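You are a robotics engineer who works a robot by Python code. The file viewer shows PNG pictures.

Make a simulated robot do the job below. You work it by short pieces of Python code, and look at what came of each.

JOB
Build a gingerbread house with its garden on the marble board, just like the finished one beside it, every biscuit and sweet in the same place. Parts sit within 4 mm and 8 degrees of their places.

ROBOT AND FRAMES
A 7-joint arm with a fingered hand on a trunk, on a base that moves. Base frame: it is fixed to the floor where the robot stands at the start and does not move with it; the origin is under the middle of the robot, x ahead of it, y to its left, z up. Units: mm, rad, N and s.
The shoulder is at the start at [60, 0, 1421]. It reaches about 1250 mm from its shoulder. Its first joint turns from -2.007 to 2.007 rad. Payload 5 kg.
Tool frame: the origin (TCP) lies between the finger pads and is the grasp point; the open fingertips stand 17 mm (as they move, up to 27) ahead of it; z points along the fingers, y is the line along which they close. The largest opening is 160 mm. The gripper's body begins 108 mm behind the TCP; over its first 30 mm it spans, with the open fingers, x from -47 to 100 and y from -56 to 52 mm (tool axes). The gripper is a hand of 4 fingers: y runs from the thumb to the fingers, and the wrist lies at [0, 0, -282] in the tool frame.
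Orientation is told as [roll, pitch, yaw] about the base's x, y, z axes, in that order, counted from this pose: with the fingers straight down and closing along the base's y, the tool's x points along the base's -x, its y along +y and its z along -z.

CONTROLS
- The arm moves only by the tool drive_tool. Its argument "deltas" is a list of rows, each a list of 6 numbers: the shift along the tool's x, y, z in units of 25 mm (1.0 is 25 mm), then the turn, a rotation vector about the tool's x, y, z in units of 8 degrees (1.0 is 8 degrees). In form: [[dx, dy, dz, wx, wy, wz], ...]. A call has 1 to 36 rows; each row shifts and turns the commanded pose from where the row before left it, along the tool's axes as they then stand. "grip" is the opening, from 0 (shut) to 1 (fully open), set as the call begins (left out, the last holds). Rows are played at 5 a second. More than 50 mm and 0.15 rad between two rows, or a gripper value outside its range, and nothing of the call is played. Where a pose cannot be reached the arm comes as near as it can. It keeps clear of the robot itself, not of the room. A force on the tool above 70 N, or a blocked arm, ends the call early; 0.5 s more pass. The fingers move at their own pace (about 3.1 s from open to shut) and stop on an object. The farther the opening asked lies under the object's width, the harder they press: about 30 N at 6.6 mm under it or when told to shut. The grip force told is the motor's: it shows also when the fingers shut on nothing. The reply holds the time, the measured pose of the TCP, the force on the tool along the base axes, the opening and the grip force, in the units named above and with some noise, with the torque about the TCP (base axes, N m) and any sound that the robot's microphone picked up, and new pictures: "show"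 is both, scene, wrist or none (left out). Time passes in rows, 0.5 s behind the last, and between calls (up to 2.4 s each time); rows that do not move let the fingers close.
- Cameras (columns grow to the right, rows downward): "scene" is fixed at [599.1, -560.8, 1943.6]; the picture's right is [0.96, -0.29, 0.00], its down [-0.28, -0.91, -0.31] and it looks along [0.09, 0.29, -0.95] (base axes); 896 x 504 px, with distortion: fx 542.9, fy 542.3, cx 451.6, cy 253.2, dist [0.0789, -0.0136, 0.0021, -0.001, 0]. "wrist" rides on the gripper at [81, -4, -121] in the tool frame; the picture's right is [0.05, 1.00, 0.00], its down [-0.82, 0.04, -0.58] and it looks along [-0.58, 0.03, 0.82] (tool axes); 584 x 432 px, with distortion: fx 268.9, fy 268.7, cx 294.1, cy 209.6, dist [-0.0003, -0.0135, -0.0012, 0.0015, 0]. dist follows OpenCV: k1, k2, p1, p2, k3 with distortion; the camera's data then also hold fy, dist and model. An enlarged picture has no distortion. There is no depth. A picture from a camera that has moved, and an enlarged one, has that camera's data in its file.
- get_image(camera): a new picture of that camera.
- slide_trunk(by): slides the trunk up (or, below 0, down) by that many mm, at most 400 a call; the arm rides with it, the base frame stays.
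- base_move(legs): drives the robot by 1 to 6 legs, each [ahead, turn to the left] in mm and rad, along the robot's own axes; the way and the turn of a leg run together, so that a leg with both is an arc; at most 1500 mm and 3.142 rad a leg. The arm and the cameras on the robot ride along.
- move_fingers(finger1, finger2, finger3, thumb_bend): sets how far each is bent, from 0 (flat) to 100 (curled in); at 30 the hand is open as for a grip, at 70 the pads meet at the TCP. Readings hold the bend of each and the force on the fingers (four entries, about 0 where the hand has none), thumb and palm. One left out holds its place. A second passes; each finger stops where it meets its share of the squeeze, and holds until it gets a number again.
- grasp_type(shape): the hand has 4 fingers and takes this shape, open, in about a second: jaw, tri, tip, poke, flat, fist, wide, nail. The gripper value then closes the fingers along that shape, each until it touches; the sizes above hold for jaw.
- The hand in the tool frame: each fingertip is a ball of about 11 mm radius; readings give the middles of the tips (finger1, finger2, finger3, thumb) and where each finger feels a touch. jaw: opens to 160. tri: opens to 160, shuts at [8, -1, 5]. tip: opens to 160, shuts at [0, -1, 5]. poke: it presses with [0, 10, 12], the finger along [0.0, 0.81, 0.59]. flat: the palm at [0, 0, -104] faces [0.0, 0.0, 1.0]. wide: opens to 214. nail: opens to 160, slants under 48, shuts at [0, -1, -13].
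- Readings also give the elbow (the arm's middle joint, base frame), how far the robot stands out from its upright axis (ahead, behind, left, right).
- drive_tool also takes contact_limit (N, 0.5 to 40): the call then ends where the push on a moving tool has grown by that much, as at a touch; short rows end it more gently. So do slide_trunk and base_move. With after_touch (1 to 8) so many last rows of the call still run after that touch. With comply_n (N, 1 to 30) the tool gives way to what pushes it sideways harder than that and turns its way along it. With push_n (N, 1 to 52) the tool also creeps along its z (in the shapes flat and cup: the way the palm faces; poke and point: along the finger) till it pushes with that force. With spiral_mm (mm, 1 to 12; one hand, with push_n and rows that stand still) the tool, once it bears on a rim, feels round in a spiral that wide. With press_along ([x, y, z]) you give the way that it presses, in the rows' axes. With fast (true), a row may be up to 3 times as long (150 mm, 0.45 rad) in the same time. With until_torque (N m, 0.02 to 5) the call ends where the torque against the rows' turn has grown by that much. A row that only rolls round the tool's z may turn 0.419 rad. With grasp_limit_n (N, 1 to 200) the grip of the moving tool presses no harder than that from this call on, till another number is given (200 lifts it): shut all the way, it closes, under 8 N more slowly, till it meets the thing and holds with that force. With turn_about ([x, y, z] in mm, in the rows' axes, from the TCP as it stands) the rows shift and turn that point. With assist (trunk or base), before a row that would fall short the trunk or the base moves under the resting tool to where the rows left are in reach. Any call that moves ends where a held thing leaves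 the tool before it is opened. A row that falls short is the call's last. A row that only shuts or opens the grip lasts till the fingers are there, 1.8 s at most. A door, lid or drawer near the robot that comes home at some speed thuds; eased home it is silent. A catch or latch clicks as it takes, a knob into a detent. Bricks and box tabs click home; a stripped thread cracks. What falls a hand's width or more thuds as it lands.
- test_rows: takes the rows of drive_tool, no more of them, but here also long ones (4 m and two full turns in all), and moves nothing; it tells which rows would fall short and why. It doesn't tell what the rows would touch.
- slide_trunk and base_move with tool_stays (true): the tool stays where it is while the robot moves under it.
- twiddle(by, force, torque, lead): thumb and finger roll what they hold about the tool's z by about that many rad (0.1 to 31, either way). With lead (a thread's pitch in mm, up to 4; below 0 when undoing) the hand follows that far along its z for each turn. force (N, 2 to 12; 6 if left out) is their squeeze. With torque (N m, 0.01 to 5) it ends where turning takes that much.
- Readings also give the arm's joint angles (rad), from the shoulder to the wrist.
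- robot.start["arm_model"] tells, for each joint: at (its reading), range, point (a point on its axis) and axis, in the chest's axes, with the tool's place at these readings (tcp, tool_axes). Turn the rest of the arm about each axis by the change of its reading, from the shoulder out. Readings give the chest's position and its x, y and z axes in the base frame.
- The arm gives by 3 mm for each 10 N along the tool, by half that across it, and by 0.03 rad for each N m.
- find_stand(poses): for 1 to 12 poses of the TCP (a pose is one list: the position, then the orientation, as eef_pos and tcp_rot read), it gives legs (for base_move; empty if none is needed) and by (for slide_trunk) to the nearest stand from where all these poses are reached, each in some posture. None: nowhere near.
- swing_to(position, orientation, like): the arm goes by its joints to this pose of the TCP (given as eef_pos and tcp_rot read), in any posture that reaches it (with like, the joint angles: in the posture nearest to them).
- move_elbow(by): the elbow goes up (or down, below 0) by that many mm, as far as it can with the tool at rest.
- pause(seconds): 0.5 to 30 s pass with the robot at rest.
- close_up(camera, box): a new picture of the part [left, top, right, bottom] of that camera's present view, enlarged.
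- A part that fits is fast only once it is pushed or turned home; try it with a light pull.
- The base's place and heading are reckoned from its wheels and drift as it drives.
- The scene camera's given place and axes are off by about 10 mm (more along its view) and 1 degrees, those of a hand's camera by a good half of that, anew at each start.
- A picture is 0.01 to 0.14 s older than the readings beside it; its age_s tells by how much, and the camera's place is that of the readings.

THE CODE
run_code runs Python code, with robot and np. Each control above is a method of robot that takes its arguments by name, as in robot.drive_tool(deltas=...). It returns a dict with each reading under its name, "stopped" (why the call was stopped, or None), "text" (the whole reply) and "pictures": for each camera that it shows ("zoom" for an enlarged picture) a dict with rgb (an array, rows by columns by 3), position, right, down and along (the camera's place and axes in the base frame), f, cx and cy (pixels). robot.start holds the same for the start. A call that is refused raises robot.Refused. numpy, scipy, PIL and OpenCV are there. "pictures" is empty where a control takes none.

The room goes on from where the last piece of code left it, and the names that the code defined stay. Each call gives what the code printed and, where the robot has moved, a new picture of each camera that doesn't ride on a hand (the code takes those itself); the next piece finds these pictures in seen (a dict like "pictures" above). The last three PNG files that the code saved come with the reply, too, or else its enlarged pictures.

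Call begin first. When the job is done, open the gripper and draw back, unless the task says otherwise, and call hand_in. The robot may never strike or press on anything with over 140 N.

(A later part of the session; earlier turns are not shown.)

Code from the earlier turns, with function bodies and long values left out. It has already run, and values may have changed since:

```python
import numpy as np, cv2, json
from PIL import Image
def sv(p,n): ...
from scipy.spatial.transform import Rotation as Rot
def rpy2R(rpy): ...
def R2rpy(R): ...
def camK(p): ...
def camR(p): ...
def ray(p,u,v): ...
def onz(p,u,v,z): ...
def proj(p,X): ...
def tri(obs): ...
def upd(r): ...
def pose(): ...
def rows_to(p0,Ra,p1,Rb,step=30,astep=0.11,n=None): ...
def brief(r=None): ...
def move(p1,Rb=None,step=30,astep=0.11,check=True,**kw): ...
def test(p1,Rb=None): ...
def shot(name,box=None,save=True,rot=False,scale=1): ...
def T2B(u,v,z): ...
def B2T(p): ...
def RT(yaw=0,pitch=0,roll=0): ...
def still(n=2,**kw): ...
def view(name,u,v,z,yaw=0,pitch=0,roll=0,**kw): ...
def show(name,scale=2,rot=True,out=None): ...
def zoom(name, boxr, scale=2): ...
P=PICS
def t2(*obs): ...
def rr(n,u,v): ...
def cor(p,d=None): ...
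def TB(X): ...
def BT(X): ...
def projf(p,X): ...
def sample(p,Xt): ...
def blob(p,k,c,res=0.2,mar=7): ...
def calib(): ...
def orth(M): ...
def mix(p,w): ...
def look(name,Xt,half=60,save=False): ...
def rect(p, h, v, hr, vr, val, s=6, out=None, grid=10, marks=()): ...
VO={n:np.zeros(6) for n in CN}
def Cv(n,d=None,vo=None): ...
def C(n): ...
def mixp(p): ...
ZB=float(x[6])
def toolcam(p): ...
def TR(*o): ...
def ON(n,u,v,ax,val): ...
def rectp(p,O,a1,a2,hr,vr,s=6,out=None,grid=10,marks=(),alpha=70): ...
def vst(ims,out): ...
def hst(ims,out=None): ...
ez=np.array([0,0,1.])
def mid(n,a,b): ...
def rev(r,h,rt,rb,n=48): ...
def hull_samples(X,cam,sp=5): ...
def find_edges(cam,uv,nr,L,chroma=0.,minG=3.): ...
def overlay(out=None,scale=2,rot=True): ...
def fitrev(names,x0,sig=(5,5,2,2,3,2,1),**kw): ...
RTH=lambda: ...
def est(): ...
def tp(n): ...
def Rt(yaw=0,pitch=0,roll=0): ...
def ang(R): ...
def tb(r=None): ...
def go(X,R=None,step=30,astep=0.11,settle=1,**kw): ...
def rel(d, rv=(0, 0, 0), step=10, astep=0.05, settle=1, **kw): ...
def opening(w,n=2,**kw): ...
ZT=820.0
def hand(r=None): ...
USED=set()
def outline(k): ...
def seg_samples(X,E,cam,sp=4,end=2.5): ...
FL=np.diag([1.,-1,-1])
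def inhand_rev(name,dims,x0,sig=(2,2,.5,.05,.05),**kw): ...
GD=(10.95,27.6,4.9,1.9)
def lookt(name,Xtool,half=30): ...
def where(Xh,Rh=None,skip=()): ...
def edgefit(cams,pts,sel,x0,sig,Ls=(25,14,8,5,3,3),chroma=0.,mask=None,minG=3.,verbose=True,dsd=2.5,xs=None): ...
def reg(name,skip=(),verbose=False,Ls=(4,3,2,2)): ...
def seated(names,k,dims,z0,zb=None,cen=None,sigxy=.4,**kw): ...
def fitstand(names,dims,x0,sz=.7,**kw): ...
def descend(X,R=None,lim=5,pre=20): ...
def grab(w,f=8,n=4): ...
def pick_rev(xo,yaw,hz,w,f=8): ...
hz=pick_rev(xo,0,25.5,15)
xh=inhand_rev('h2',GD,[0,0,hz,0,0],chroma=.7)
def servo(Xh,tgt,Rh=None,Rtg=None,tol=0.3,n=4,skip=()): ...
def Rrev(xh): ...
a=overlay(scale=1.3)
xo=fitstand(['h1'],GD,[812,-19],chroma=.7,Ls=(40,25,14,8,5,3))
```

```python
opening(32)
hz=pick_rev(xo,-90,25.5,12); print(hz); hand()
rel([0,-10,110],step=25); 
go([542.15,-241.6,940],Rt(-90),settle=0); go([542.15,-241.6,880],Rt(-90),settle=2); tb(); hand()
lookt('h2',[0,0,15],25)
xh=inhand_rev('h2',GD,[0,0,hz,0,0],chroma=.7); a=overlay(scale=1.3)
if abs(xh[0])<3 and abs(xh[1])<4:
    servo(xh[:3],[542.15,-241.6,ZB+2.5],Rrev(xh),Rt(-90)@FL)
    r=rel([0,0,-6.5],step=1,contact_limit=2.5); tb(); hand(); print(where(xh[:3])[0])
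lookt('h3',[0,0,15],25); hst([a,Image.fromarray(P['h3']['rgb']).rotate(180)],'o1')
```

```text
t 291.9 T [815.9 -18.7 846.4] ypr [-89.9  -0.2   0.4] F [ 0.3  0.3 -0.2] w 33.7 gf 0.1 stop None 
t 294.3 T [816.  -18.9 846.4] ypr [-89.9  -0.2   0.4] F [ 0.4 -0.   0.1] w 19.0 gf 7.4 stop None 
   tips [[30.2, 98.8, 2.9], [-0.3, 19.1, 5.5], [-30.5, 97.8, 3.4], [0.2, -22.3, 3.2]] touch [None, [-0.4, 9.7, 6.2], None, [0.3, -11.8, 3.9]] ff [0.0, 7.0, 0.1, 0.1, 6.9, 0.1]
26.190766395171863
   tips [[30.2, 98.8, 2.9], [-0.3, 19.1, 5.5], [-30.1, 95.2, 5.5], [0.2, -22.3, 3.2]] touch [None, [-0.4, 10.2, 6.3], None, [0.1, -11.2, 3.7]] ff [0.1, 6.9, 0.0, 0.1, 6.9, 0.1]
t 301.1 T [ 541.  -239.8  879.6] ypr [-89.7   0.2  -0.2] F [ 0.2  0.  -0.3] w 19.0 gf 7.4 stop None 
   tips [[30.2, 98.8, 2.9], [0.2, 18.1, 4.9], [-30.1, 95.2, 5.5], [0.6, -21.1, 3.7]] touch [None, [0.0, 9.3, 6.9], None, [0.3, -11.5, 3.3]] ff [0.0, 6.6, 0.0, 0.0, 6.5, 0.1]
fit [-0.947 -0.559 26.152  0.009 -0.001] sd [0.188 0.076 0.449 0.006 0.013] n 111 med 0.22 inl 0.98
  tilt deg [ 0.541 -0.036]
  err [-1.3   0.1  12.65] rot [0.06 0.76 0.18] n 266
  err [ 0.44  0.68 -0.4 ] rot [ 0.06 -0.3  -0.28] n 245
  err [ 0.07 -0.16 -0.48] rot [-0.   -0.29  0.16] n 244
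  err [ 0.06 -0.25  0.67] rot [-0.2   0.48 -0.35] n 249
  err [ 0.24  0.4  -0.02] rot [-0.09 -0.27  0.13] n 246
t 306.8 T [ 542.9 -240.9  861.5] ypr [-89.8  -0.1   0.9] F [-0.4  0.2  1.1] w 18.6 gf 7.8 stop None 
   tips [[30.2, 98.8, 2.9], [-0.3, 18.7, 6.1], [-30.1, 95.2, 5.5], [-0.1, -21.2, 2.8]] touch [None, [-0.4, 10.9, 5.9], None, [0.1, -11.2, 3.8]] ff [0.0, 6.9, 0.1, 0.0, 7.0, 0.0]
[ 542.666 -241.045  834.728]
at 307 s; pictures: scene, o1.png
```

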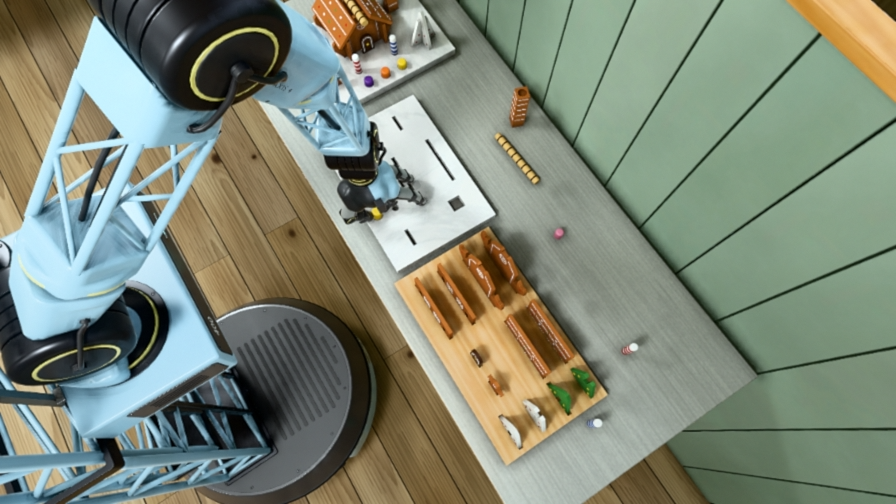

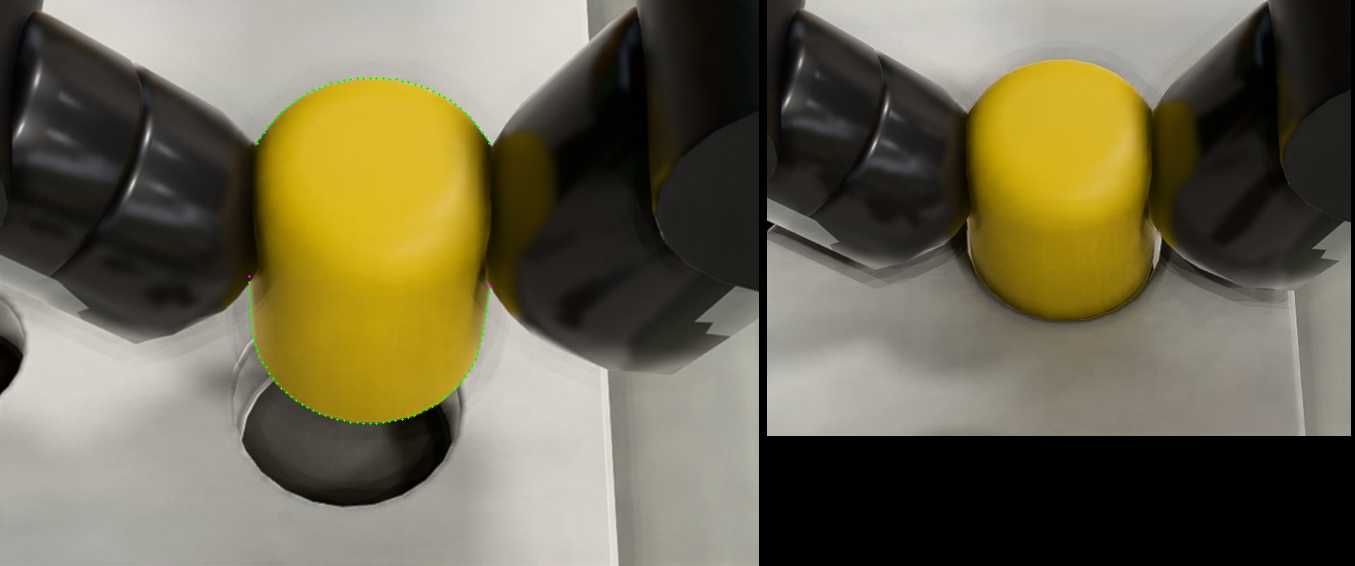

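```python
r=opening(34); tb(); USED.add('g1')
rel([0,0,25],step=8,settle=2); lookt('h4',[0,0,45],30); reg('h4_f'); VO['h4']=VO['h4_f']
seated(['h4'],'g1',GD,ZB-11,chroma=.7); a=overlay(scale=1.3)
rel([0,0,150],step=30); opening(50)
go([740,-560,1040],Rt(-90),settle=0); go([780,-700,1020],Rt(-90),settle=2); tb()
shot('k0',save=False); show('k0')
xr=ON('r2a',868,262,'z',ZT); xb=ON('r2b',1076,156,'z',ZT); print(xr,xb)
look('k1r',xr+[0,0,32],45); look('k1b',xb+[0,0,32],45)
hst([a]+[Image.fromarray(P[n]['rgb']).rotate(180) for n in ['k1r','k1b']],'o1')
```

```text
t 309.1 T [ 542.9 -240.9  861.6] ypr [-89.9  -0.1   0.9] F [0.3 0.  0.7] w 33.8 gf 0.1 stop None 
fit [ 542.117 -241.792  829.488    0.008   -0.   ] sd [0.222 0.336 0.598 0.018 0.011] n 69 med 0.23 inl 1.0
t 317.9 T [ 781.  -699.8 1019.9] ypr [-90.1   0.1   0. ] F [-0.4  0.8  0.1] w 49.7 gf 0.0 stop None 
[ 829.81  -762.328  820.   ] [ 685.857 -838.872  820.   ]
at 318 s; pictures: scene, k0.png, o1.png
```

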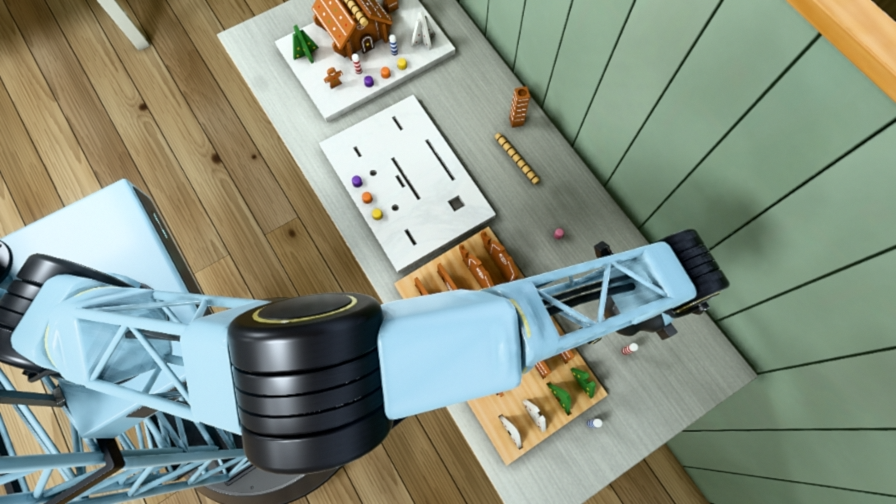

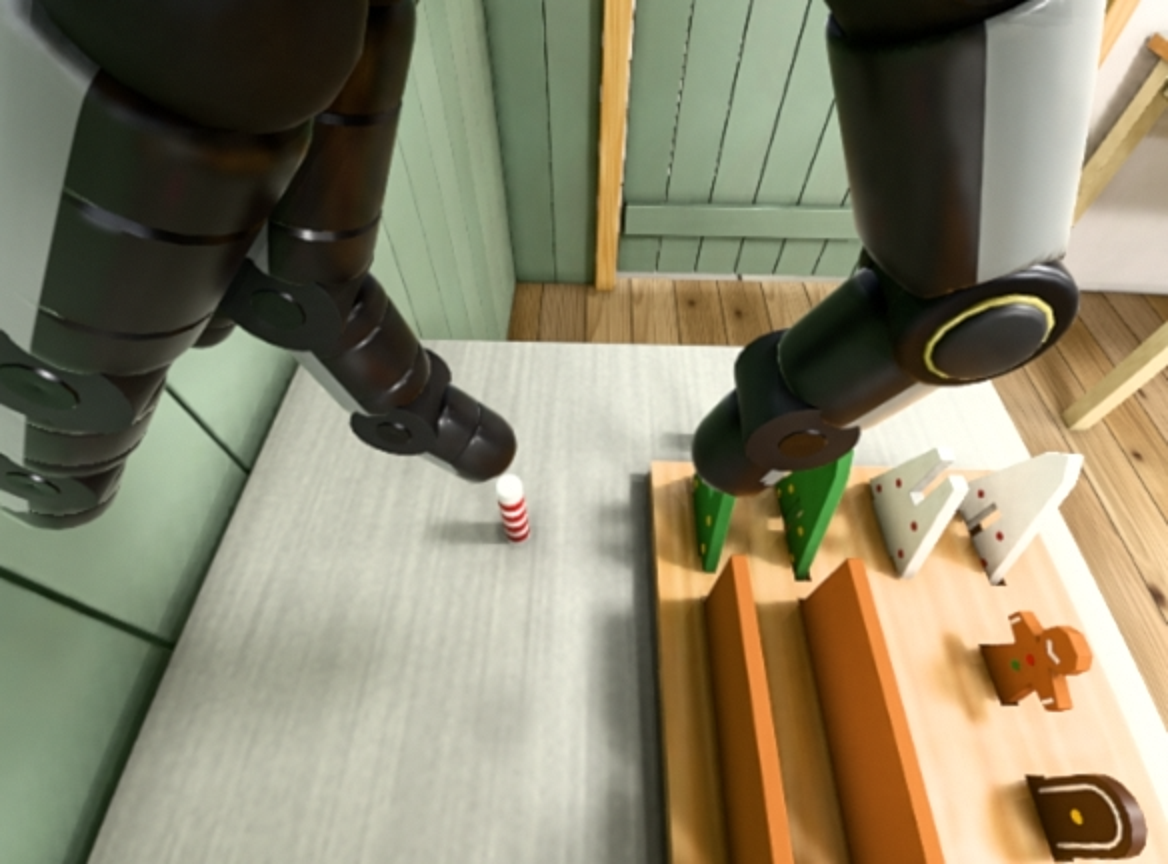

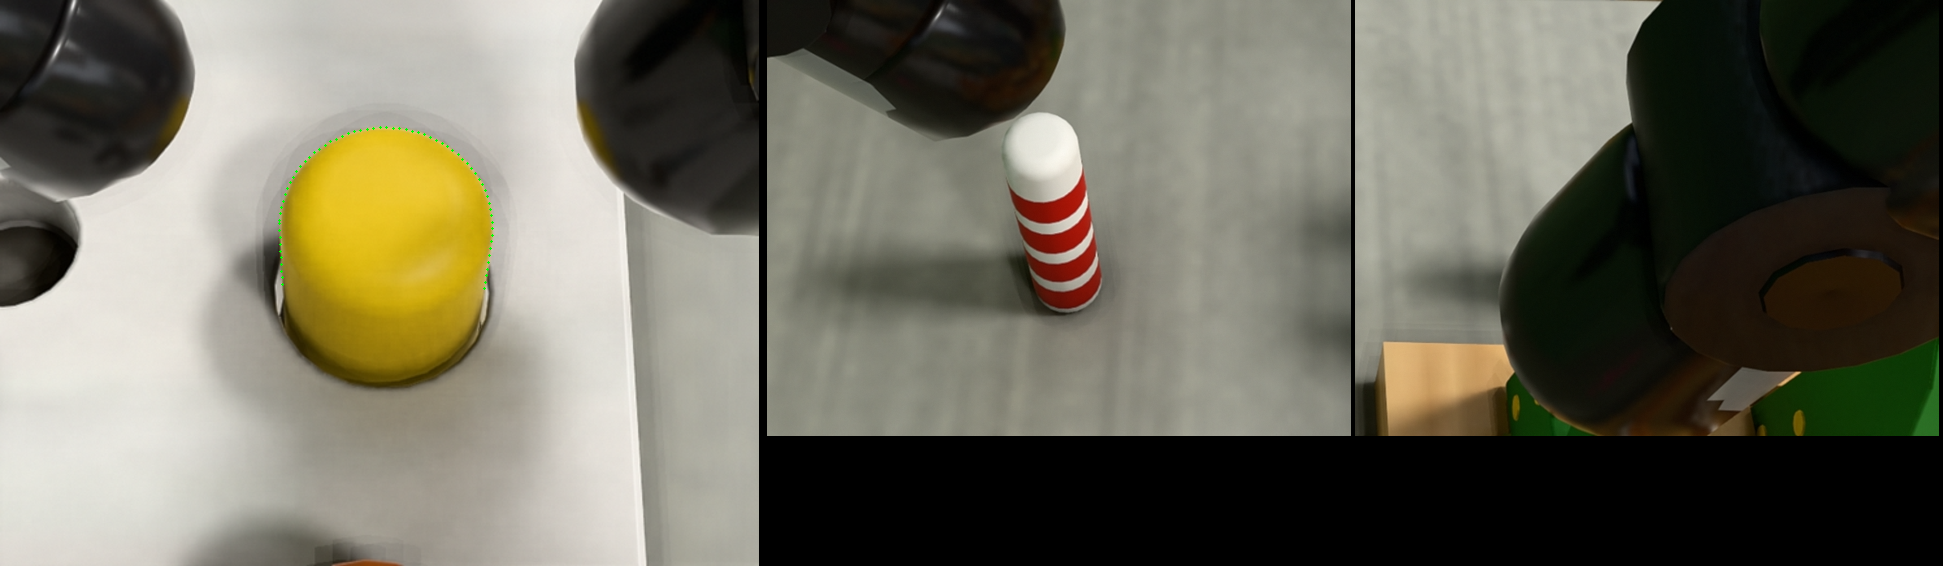

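```python
x=fitrev(['r2a','k1r'],[829.8,-762.3,820,7.5,64,4,1],sig=(3,3,.7,1,5,1,.5),Ls=(20,12,8,5,3,3)); a=overlay(scale=1.2)
opening(34)
go([x[0],x[1],935],Rt(-90),settle=2); tb(); look('k2r',x[:3]+[0,0,35],42)
x=fitrev(['r2a','k1r','k2r'],x,sig=(3,3,.7,1,5,1,.5),Ls=(12,8,5,3,3)); overlay('o1',1.1)
SD=tuple(x[3:7]); xo=fitstand(['k2r'],SD,x,Ls=(8,5,3))
```

```text
fit [ 829.881 -761.809  820.661    7.374   64.379    3.831    1.323] sd [0.082 0.141 0.446 0.064 0.872 0.957 0.449] n 159 med 0.53 inl 0.74
t 321.2 T [ 827.4 -761.   936.6] ypr [-90.3   0.1  -0.1] F [-0.1 -0.6  1.2] w 34.6 gf 0.1 stop None 
fit [ 829.132 -761.057  820.853    6.859   66.393    3.836    1.403] sd [0.061 0.141 0.458 0.053 0.893 0.959 0.447] n 220 med 0.77 inl 0.56
fit [ 828.715 -760.952  820.262] sd [0.083 0.284 0.623] n 81 med 1.13 inl 0.44
at 321 s; pictures: scene, o1.png
```

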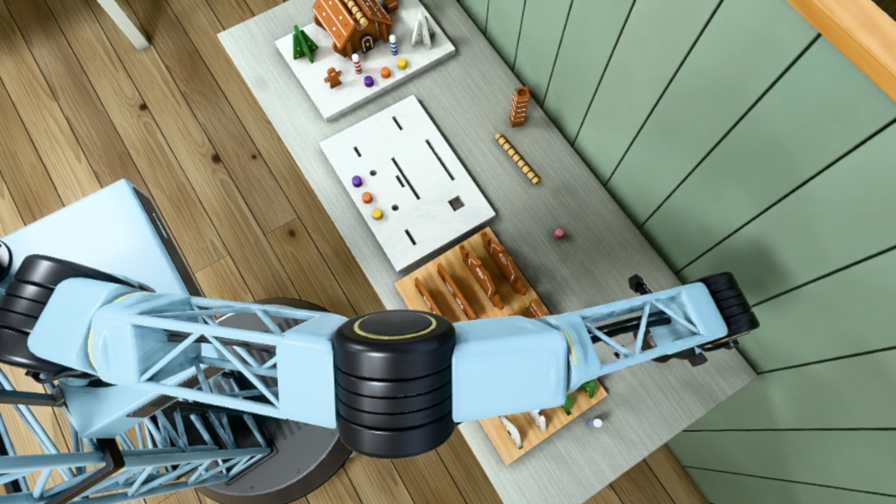

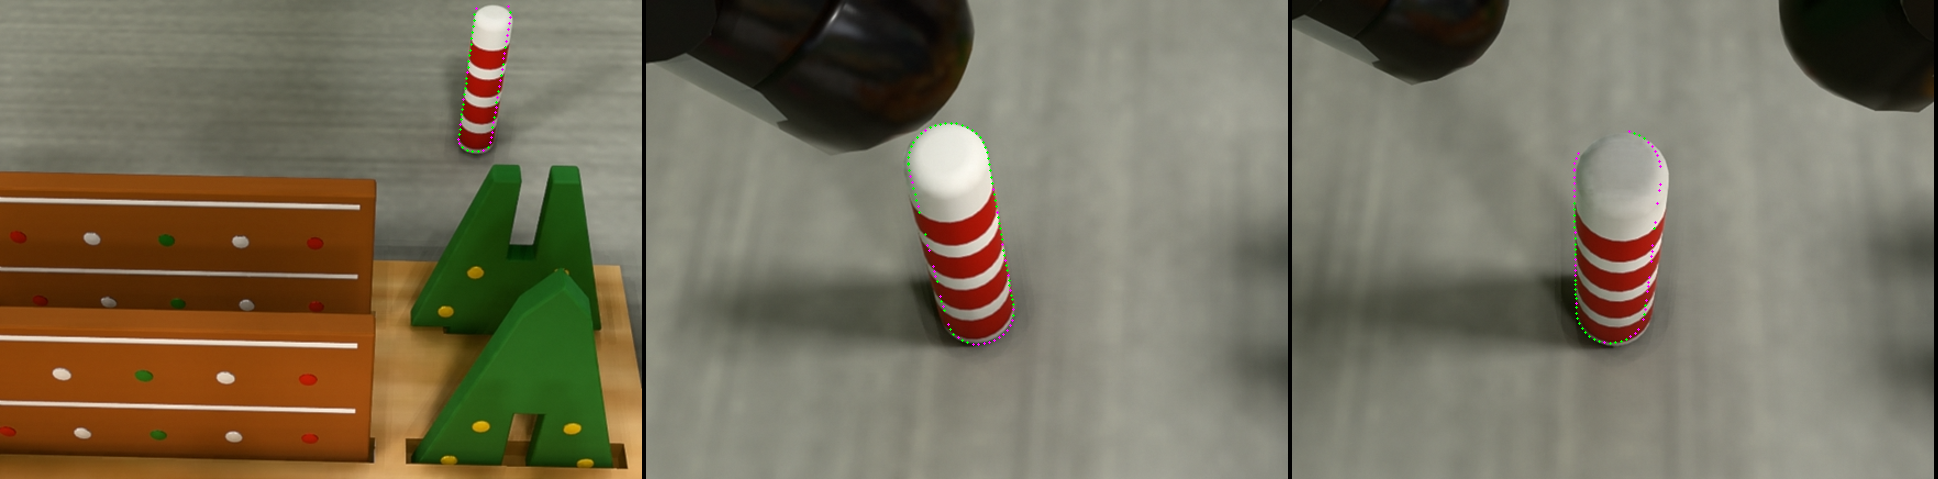

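```python
ims=[]
for n in ['r2a','k1r','k2r']:
    x=fitrev([n],[828.9 if n=='k2r' else 829.9,-761.5,820,7.5,64.5,4,1],sig=(3,3,.3,.15,5,.7,.3),Ls=(5,4,3,3,2)); ims.append(overlay(scale=1.1))
hst(ims,'o1')
```

```text
fit [ 830.472 -761.66   820.003    7.466   63.746    3.994    1.003] sd [0.691 0.152 0.298 0.1   0.66  0.682 0.299] n 63 med 0.16 inl 0.92
fit [ 830.098 -762.456  820.002    7.48    63.946    3.99     1.   ] sd [0.093 0.233 0.299 0.061 0.673 0.687 0.299] n 98 med 0.24 inl 0.86
fit [ 828.382 -762.329  820.005    7.525   62.94     4.023    1.01 ] sd [0.055 0.213 0.299 0.063 0.769 0.69  0.299] n 91 med 0.26 inl 0.82
at 321 s; pictures: o1.png
```

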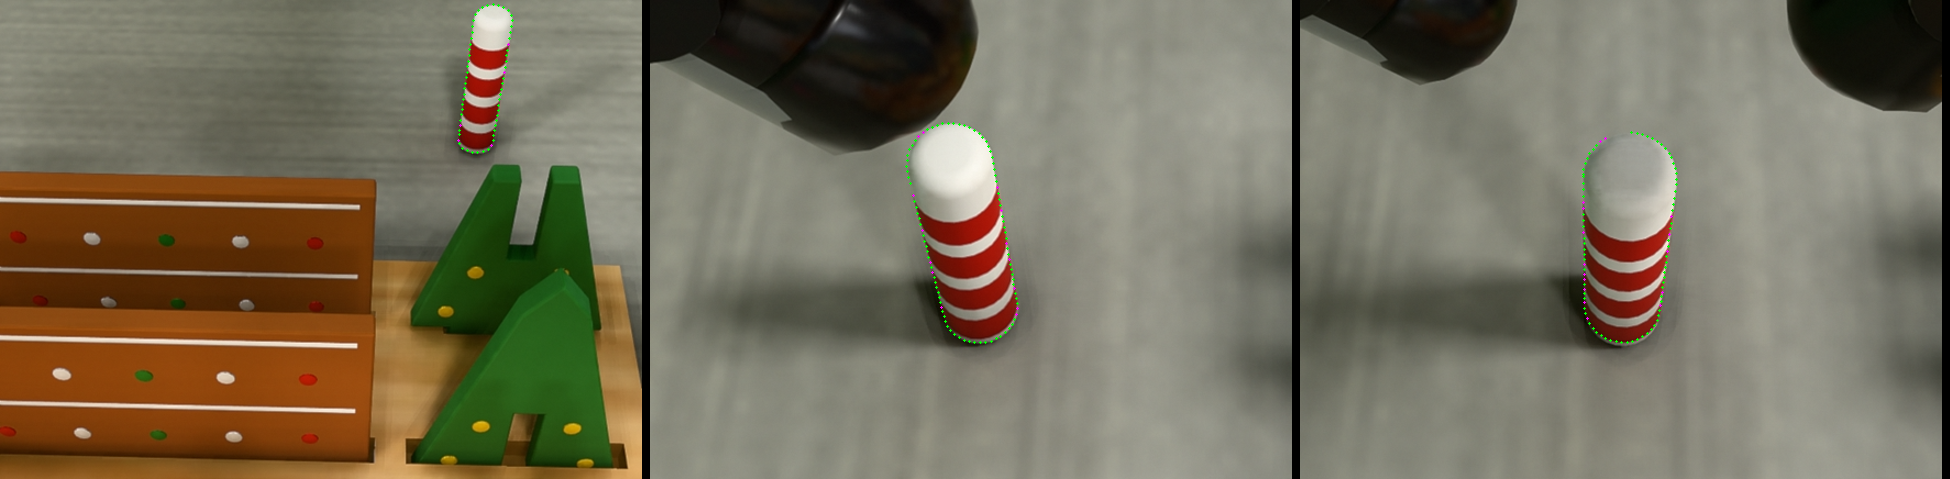

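```python
SD=(7.5,63.7,4,1)
def centre_rev(xo,dims,hz,yaw,half=35,**kw):
    R=Rt(yaw); r=descend(np.array([xo[0],xo[1],xo[2]+hz])+R@[0,.6,0],R)
    if r['stopped']: return None
    for it in range(3):
        look('_c',np.array(xo[:3])+[0,0,dims[1]/2],half); p0,R=tp('_c')
        B=rev(*dims); x=edgefit([C('_c')],lambda x:B+x[:3],hull_samples,[xo[0],xo[1],xo[2]],[3,3,.5],Ls=(14,8,5,3,3),**kw)
        t=R.T@(x+[0,0,hz-5]-p0); print('  in tool',t); d=R@[t[0],t[1]+.8,0]; d[2]=0
        if max(abs(t[0]),abs(t[1]+.8))<0.6 or it==2: break
        rel(d,settle=2,contact_limit=4)
    return p0[2]-x[2]
hz=centre_rev([829.6,-762.2,ZT],SD,52,-90); print(hz); a=overlay(scale=1.3)
grab(6); rel([0,0,40],step=8); hand(); lookt('h2',[0,0,25],35)
xh=inhand_rev('h2',SD,[0,-1,hz,0.03,0],sig=(3,3,.5,.06,.05),Ls=(20,14,8,5,3,3)); hst([a,overlay(scale=1.3)],'o1')
```

```text
t 325.2 T [ 828.7 -761.6  871.4] ypr [-90.1  -0.6   0.1] F [ 0.3  0.6 -0.3] w 34.6 gf 0.1 stop None 
fit [ 828.734 -762.527  820.154] sd [0.038 0.205 0.337] n 125 med 0.26 inl 0.89
  in tool [-0.769 -0.257  4.335]
fit [ 828.678 -762.571  820.065] sd [0.038 0.205 0.341] n 129 med 0.32 inl 0.88
  in tool [-0.767 -0.49   4.121]
fit [ 829.899 -762.036  820.017] sd [0.039 0.204 0.337] n 129 med 0.34 inl 0.85
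  in tool [ 0.815 -0.916  3.743]
50.75254532150791
t 329.2 T [ 830.7 -762.7  870.4] ypr [-90.1  -0.6   0.1] F [ 0.7  0.6 -0.6] w 12.1 gf 8.3 stop None 
   tips [[29.6, 100.1, 3.0], [0.5, 15.0, 5.1], [-29.8, 94.3, 3.9], [0.3, -17.8, 3.9]] touch [None, [0.3, 7.0, 4.9], None, [0.3, -5.9, 3.3]] ff [0.1, 6.4, 0.1, 0.1, 6.3, 0.0]
   tips [[30.6, 98.2, 4.0], [0.5, 15.0, 5.1], [-29.8, 94.3, 3.9], [0.3, -17.8, 3.9]] touch [None, [1.1, 6.9, 5.5], None, [0.1, -6.7, 3.7]] ff [0.0, 6.4, 0.0, 0.1, 6.4, 0.1]
fit [-0.782 -1.589 50.596  0.034 -0.023] sd [0.206 0.075 0.407 0.002 0.004] n 124 med 0.37 inl 0.9
  tilt deg [ 1.963 -1.332]
at 331 s; pictures: scene, o1.png
```

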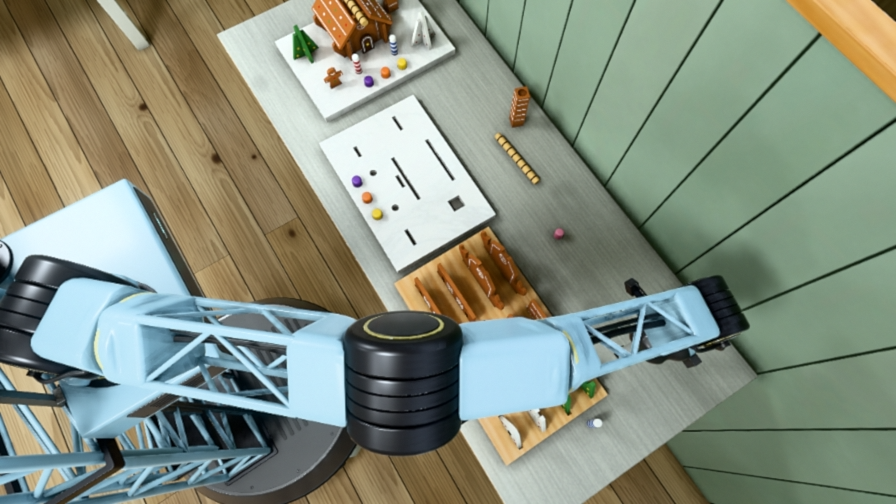

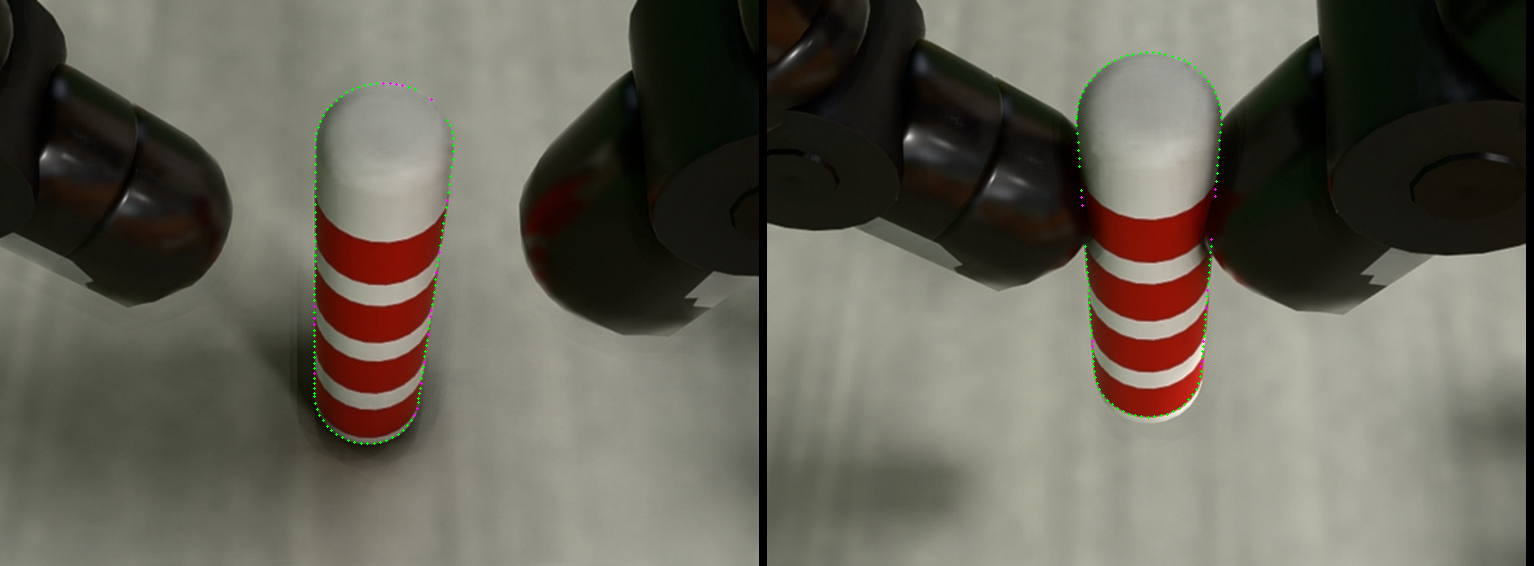

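```python
RINGS=np.array([2.5,11,15,23.5,27.5,36,40,48.5])
def stickpts(rings):
    t=np.arange(48)*2*np.pi/48
    return np.vstack([rev(*SD)]+[np.c_[7.5*np.cos(t),7.5*np.sin(t),np.full(48,z)] for z in rings])
NB=len(rev(*SD))
def stick_sel(X,cam):
    S=list(hull_samples(X[:NB],cam)); cp=BT(cam['position'])
    uvb=X[:48].mean(0); S=[s for s in S if np.linalg.norm((X[int(s[0])]*(1-s[2])+X[int(s[1])]*s[2])-uvb)>9.5]
    for k in range((len(X)-NB)//48):
        Q=X[NB+48*k:NB+48*k+48]; c=Q.mean(0); ax=np.cross(Q[0]-c,Q[12]-c); ax/=np.linalg.norm(ax); w=cp-c; w-=ax*(w@ax); w/=np.linalg.norm(w)
        for i in range(48):
            if (Q[i]-c)@w>7.5*0.45: S.append((NB+48*k+i,NB+48*k+(i+1)%48,0.))
    return np.array(S)
c=C('_c'); xs=np.array([829.9,-762.04,820.0]); zz=np.arange(0,60,.1); cp=BT(c['position']); w=cp-xs; w[2]=0; w/=np.linalg.norm(w)
pr=sample(c,(xs+7.5*w+zz[:,None]*ez)[None])[0].astype(float); g=(pr[:,1]/(pr[:,0]+1)); cr=np.where(np.diff((g>.6).astype(int)))[0]; print(zz[cr])
RINGS=zz[cr][:8]+.05
def inhand_stick(name,x0,sig=(3,3,.5,.06,.05),Ls=(10,8,5,3,3)):
    B=stickpts(RINGS)@FL
    x=edgefit([toolcam(P[name])],lambda x:B@Rot.from_rotvec([x[3],x[4],0]).as_matrix().T+x[:3],stick_sel,x0,sig,Ls=Ls); print('  tilt deg',np.degrees(x[3:5])); return x
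rel([0,0,130],step=25)
go([700,-400,1050],Rt(-90),settle=0); go([584.2,-145.57,1000],Rt(-90),settle=0); go([584.2,-145.57,910],Rt(-90),settle=2); tb(); hand()
lookt('h2',[0,0,25],35)
xh=inhand_stick('h2',[0.3,-1.6,hz,0.034,0]); overlay('o1',1.6)
```

```text
[ 2.8 11.5 16.3 25.  29.8 38.5 43.3 52.1]
t 339.2 T [ 584.1 -144.7  911.2] ypr [-90.    0.1   0.1] F [ 0.2 -0.5 -0.4] w 12.2 gf 7.9 stop None 
   tips [[30.6, 98.2, 4.0], [-0.7, 15.1, 5.2], [-29.8, 94.3, 3.9], [0.3, -17.8, 3.9]] touch [None, [-0.7, 6.3, 5.2], None, [-0.5, -7.2, 3.6]] ff [0.0, 6.4, 0.0, 0.0, 6.3, 0.1]
fit [ 0.289 -1.616 50.343  0.035 -0.011] sd [0.162 0.072 0.354 0.002 0.003] n 229 med 0.2 inl 0.93
  tilt deg [ 1.984 -0.612]
at 339 s; pictures: scene, o1.png
```

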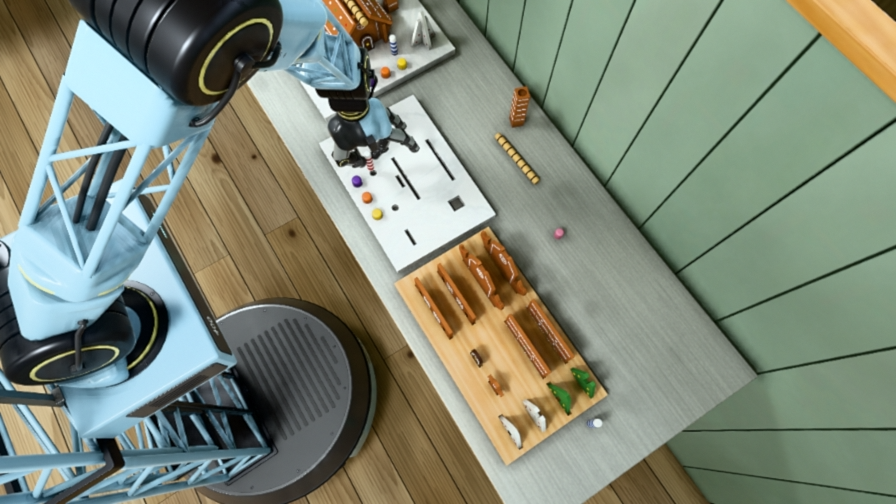

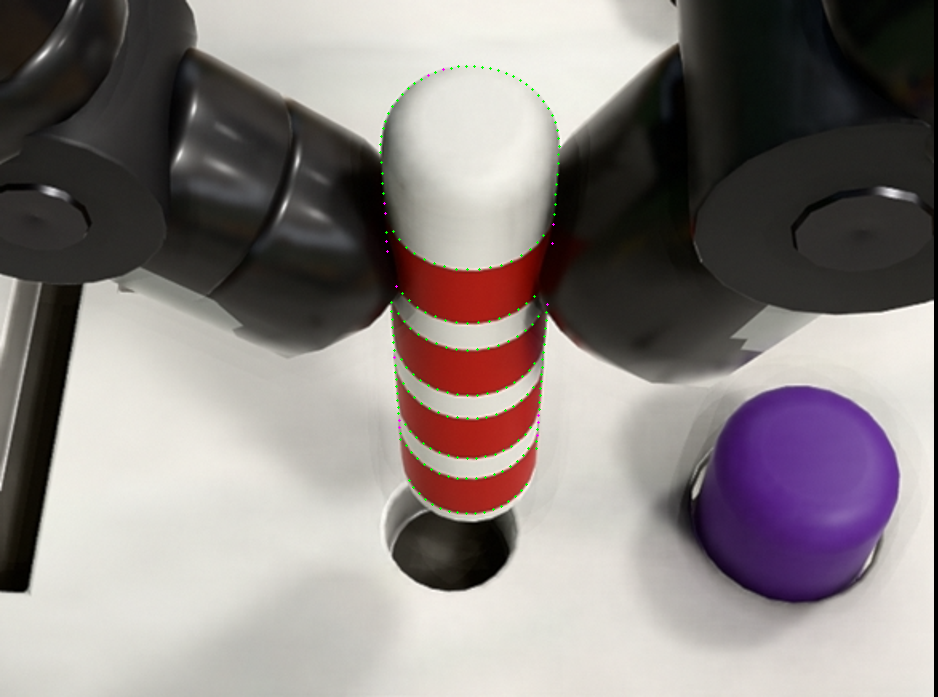

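```python
def servo(Xh,tgt,Rh=None,Rtg=None,tol=0.3,n=5,skip=(),atol=0.5):
    for it in range(n+1):
        X,Ro,p0=where(Xh,Rh,skip); d=np.array(tgt)-X; rv_=np.zeros(3)
        if Rtg is not None: rv_=Rot.from_matrix(Rtg@Ro.T).as_rotvec()
        print('  err',(-d).round(2),'rot',np.degrees(-rv_).round(2),'n',reg.n)
        okr=np.all(abs(np.degrees(rv_))<atol)
        if it==n or (max(abs(d[:2]))<tol and abs(d[2])<1.2 and okr): return X,Ro,p0
        if okr: rv_=rv_*0
        if it>0 and np.linalg.norm(d)<1.5: d=d*0.7; rv_=rv_*0.7
        dp=d+(X-p0)-Rot.from_rotvec(rv_).as_matrix()@(X-p0)
        r=rel(dp,np.degrees(rv_),step=5,astep=0.03,settle=2,contact_limit=5)
        if r['stopped']: tb(); return X,Ro,p0
servo(xh[:3],[584.2,-145.57,ZB+2.5],Rrev(xh),Rt(-90)@FL)
r=rel([0,0,-15],step=1,contact_limit=2.5); tb(); hand(); print(where(xh[:3])[0])
lookt('h3',[0,0,25],35); show('h3',out='o1',scale=1.5)
```

```text
err [-1.55  2.06 19.73] rot [-0.54  1.89 -0.09] n 193
  err [ 0.11 -0.59 -1.01] rot [ 0.   -0.04  0.24] n 174
  err [ 0.15 -0.37 -0.18] rot [ 0.01 -0.07  0.25] n 177
  err [ 0.15 -0.39 -0.28] rot [ 0.01 -0.06  0.24] n 176
  err [-0.45  0.21  0.3 ] rot [-0.07 -0.05  0.18] n 171
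  err [-0.41  0.39  0.32] rot [-0.03 -0.05  0.21] n 173
t 347.3 T [ 584.8 -146.1  880.1] ypr [-89.7   0.6   2.1] F [-0.2 -0.   1.7] w 12.1 gf 7.9 stop stopped in row 14: the force on the tool changed by as much as was asked; the commanded pose now lies on the row's line, as far along as the tool got 
   tips [[30.6, 98.2, 4.0], [-0.7, 15.1, 5.2], [-29.8, 94.3, 3.9], [0.3, -17.8, 3.9]] touch [None, [0.5, 7.5, 5.3], None, [-0.1, -7.7, 3.9]] ff [0.0, 6.5, 0.1, 0.1, 6.7, 0.1]
[ 584.996 -144.91   830.329]
at 347 s; pictures: scene, o1.png
```

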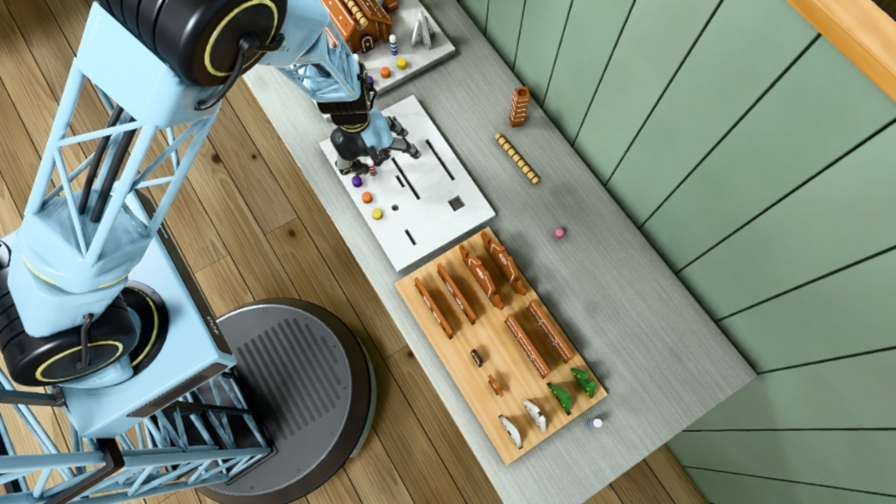

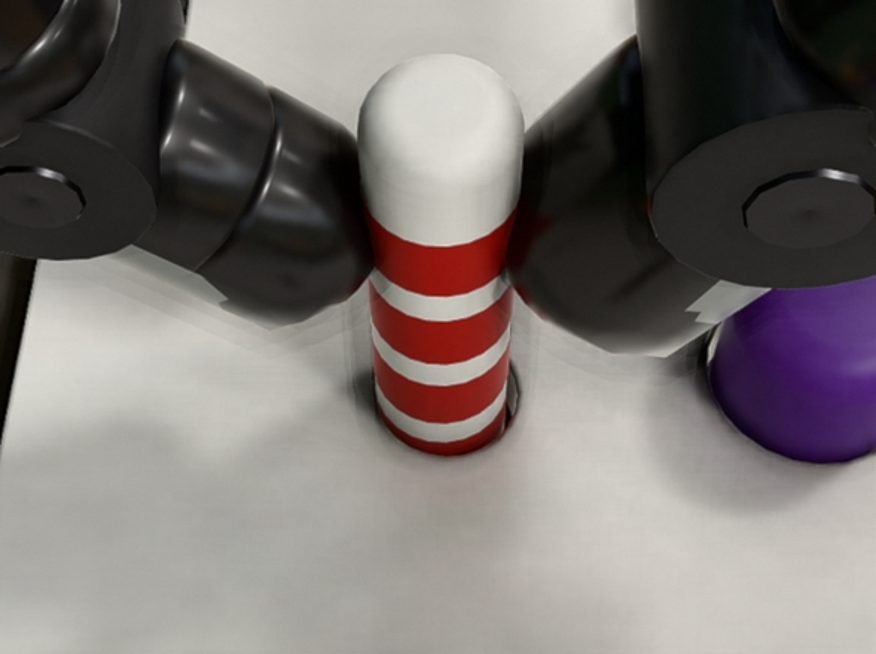

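```python
r=opening(28); tb(); USED.add('sR')
rel([0,0,45],step=8,settle=2); lookt('h4',[0,0,65],35); a=Image.fromarray(P['h4']['rgb']).rotate(180)
rel([0,0,110],step=30); opening(32)
go([686,-839,1040],Rt(-90),settle=0); go([686,-839,945],Rt(-90),settle=2); tb(); look('k2b',[686,-839,852],42)
xo=fitstand(['k2b'],SD,[686,-839],Ls=(20,14,8,5,3)); hst([a,overlay(scale=1.3)],'o1'); show('k2b_f',out='o2')
```

```text
t 349.5 T [ 584.9 -146.1  879.8] ypr [-89.7   0.6   2.1] F [0.1 0.4 0.7] w 29.1 gf 0.0 stop None 
t 360.4 T [ 684.9 -837.8  944.3] ypr [-90.   -0.2   0. ] F [ 0.  -0.3 -0.1] w 32.6 gf 0.1 stop None 
fit [ 685.686 -838.844  819.818] sd [0.057 0.291 0.573] n 94 med 0.47 inl 0.79
at 360 s; pictures: scene, o1.png, o2.png
```

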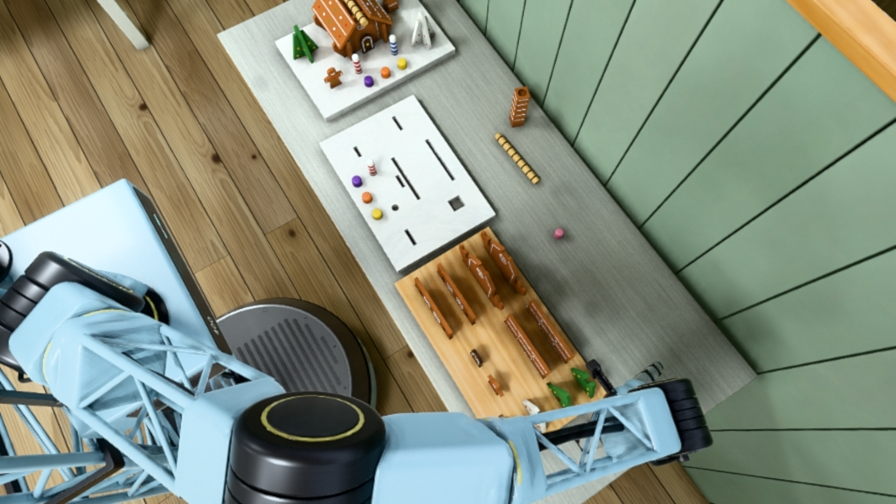

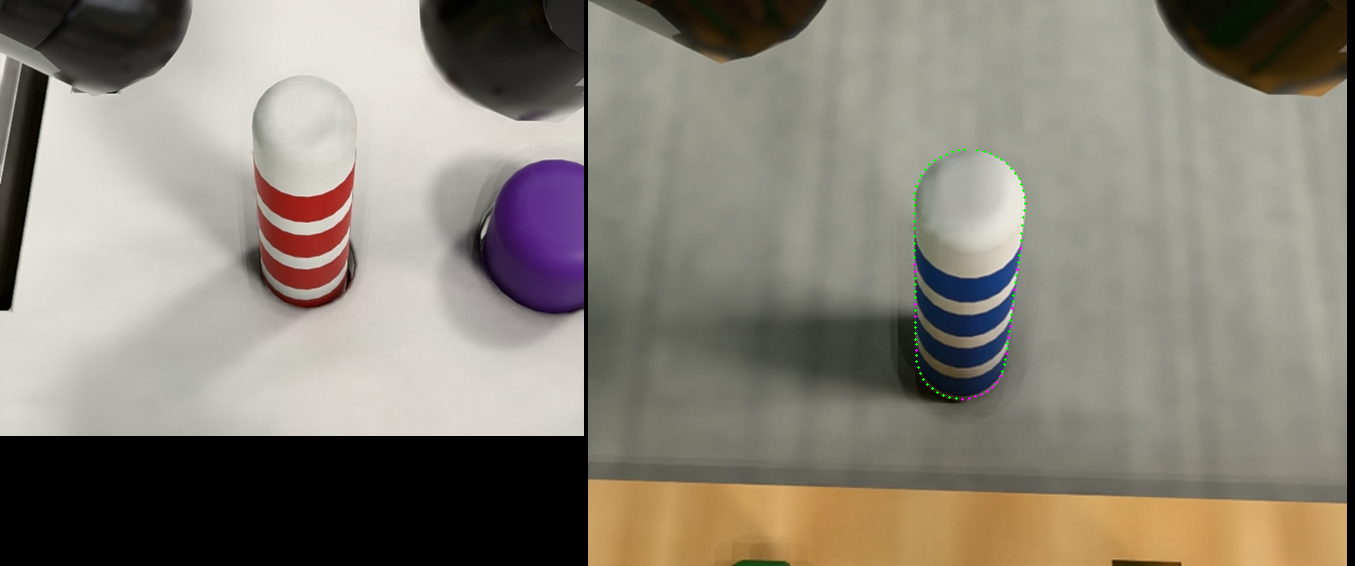

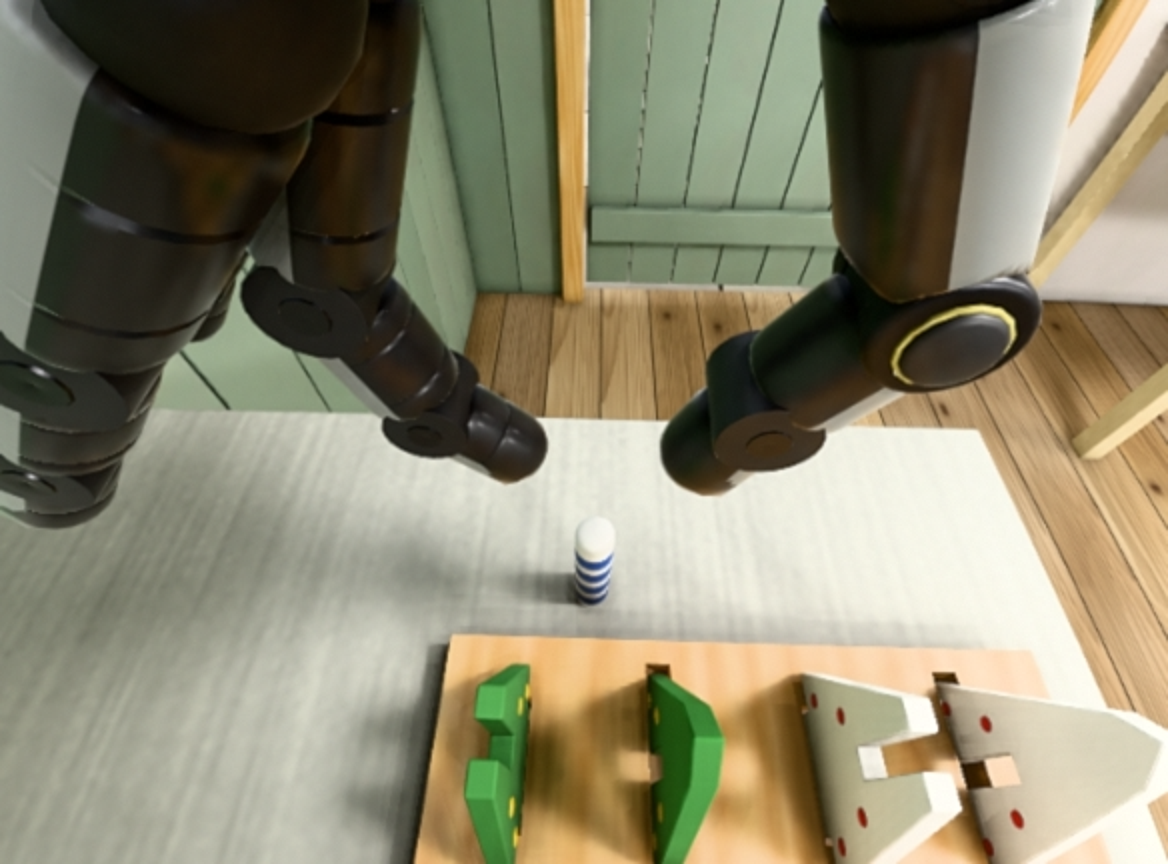

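```python
hz=centre_rev([685.8,-838.8,ZT],SD,52,-90); print(hz); a=overlay(scale=1.3)
grab(6); rel([0,0,40],step=8); hand()
rel([0,0,140],step=25)
go([600,-400,1050],Rt(-90),settle=0); go([584.2,-245.57,1000],Rt(-90),settle=0); go([584.2,-245.57,910],Rt(-90),settle=2); tb(); hand()
lookt('h2',[0,0,25],35)
xh=inhand_stick('h2',[0,-1.5,hz,0.03,0],Ls=(12,8,5,3,3)); hst([a,overlay(scale=1.6)],'o1')
```

```text
t 364.6 T [ 686.8 -838.8  871.2] ypr [-90.   -0.2   0. ] F [-0.1  0.7  0.5] w 32.6 gf 0.1 stop None 
fit [ 685.328 -838.45   819.905] sd [0.037 0.212 0.301] n 133 med 0.26 inl 0.88
  in tool [ 0.457 -1.177  4.162]
51.1631606992936
t 366.9 T [ 687.1 -839.3  873. ] ypr [-90.   -0.2   0. ] F [-0.5 -0.3  1. ] w 11.6 gf 8.3 stop None 
   tips [[30.6, 101.7, 1.7], [0.5, 16.6, 5.2], [-29.8, 107.6, -1.7], [-0.1, -16.7, 3.9]] touch [None, [0.1, 7.9, 4.6], None, [0.5, -6.6, 3.9]] ff [0.1, 6.7, 0.0, 0.0, 6.8, 0.0]
   tips [[29.7, 94.7, 4.1], [0.5, 16.6, 5.2], [-29.7, 99.1, 2.6], [-0.1, -16.7, 3.9]] touch [None, [0.3, 8.5, 5.0], None, [-0.2, -6.4, 4.2]] ff [0.1, 6.7, 0.1, 0.0, 6.7, 0.0]
t 377.2 T [ 583.6 -244.6  910.3] ypr [-89.9   0.1  -0.1] F [ 0.1 -0.4  0. ] w 11.7 gf 8.1 stop None 
   tips [[29.7, 94.7, 4.1], [0.5, 16.6, 5.2], [-29.7, 99.1, 2.6], [-0.1, -16.7, 3.9]] touch [None, [-0.1, 8.4, 4.8], None, [-0.3, -7.4, 4.1]] ff [0.0, 6.6, 0.0, 0.1, 6.6, 0.0]
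fit [ 0.668 -1.661 50.783  0.046  0.002] sd [0.153 0.073 0.341 0.002 0.003] n 224 med 0.22 inl 0.93
  tilt deg [2.627 0.109]
at 377 s; pictures: scene, o1.png
```

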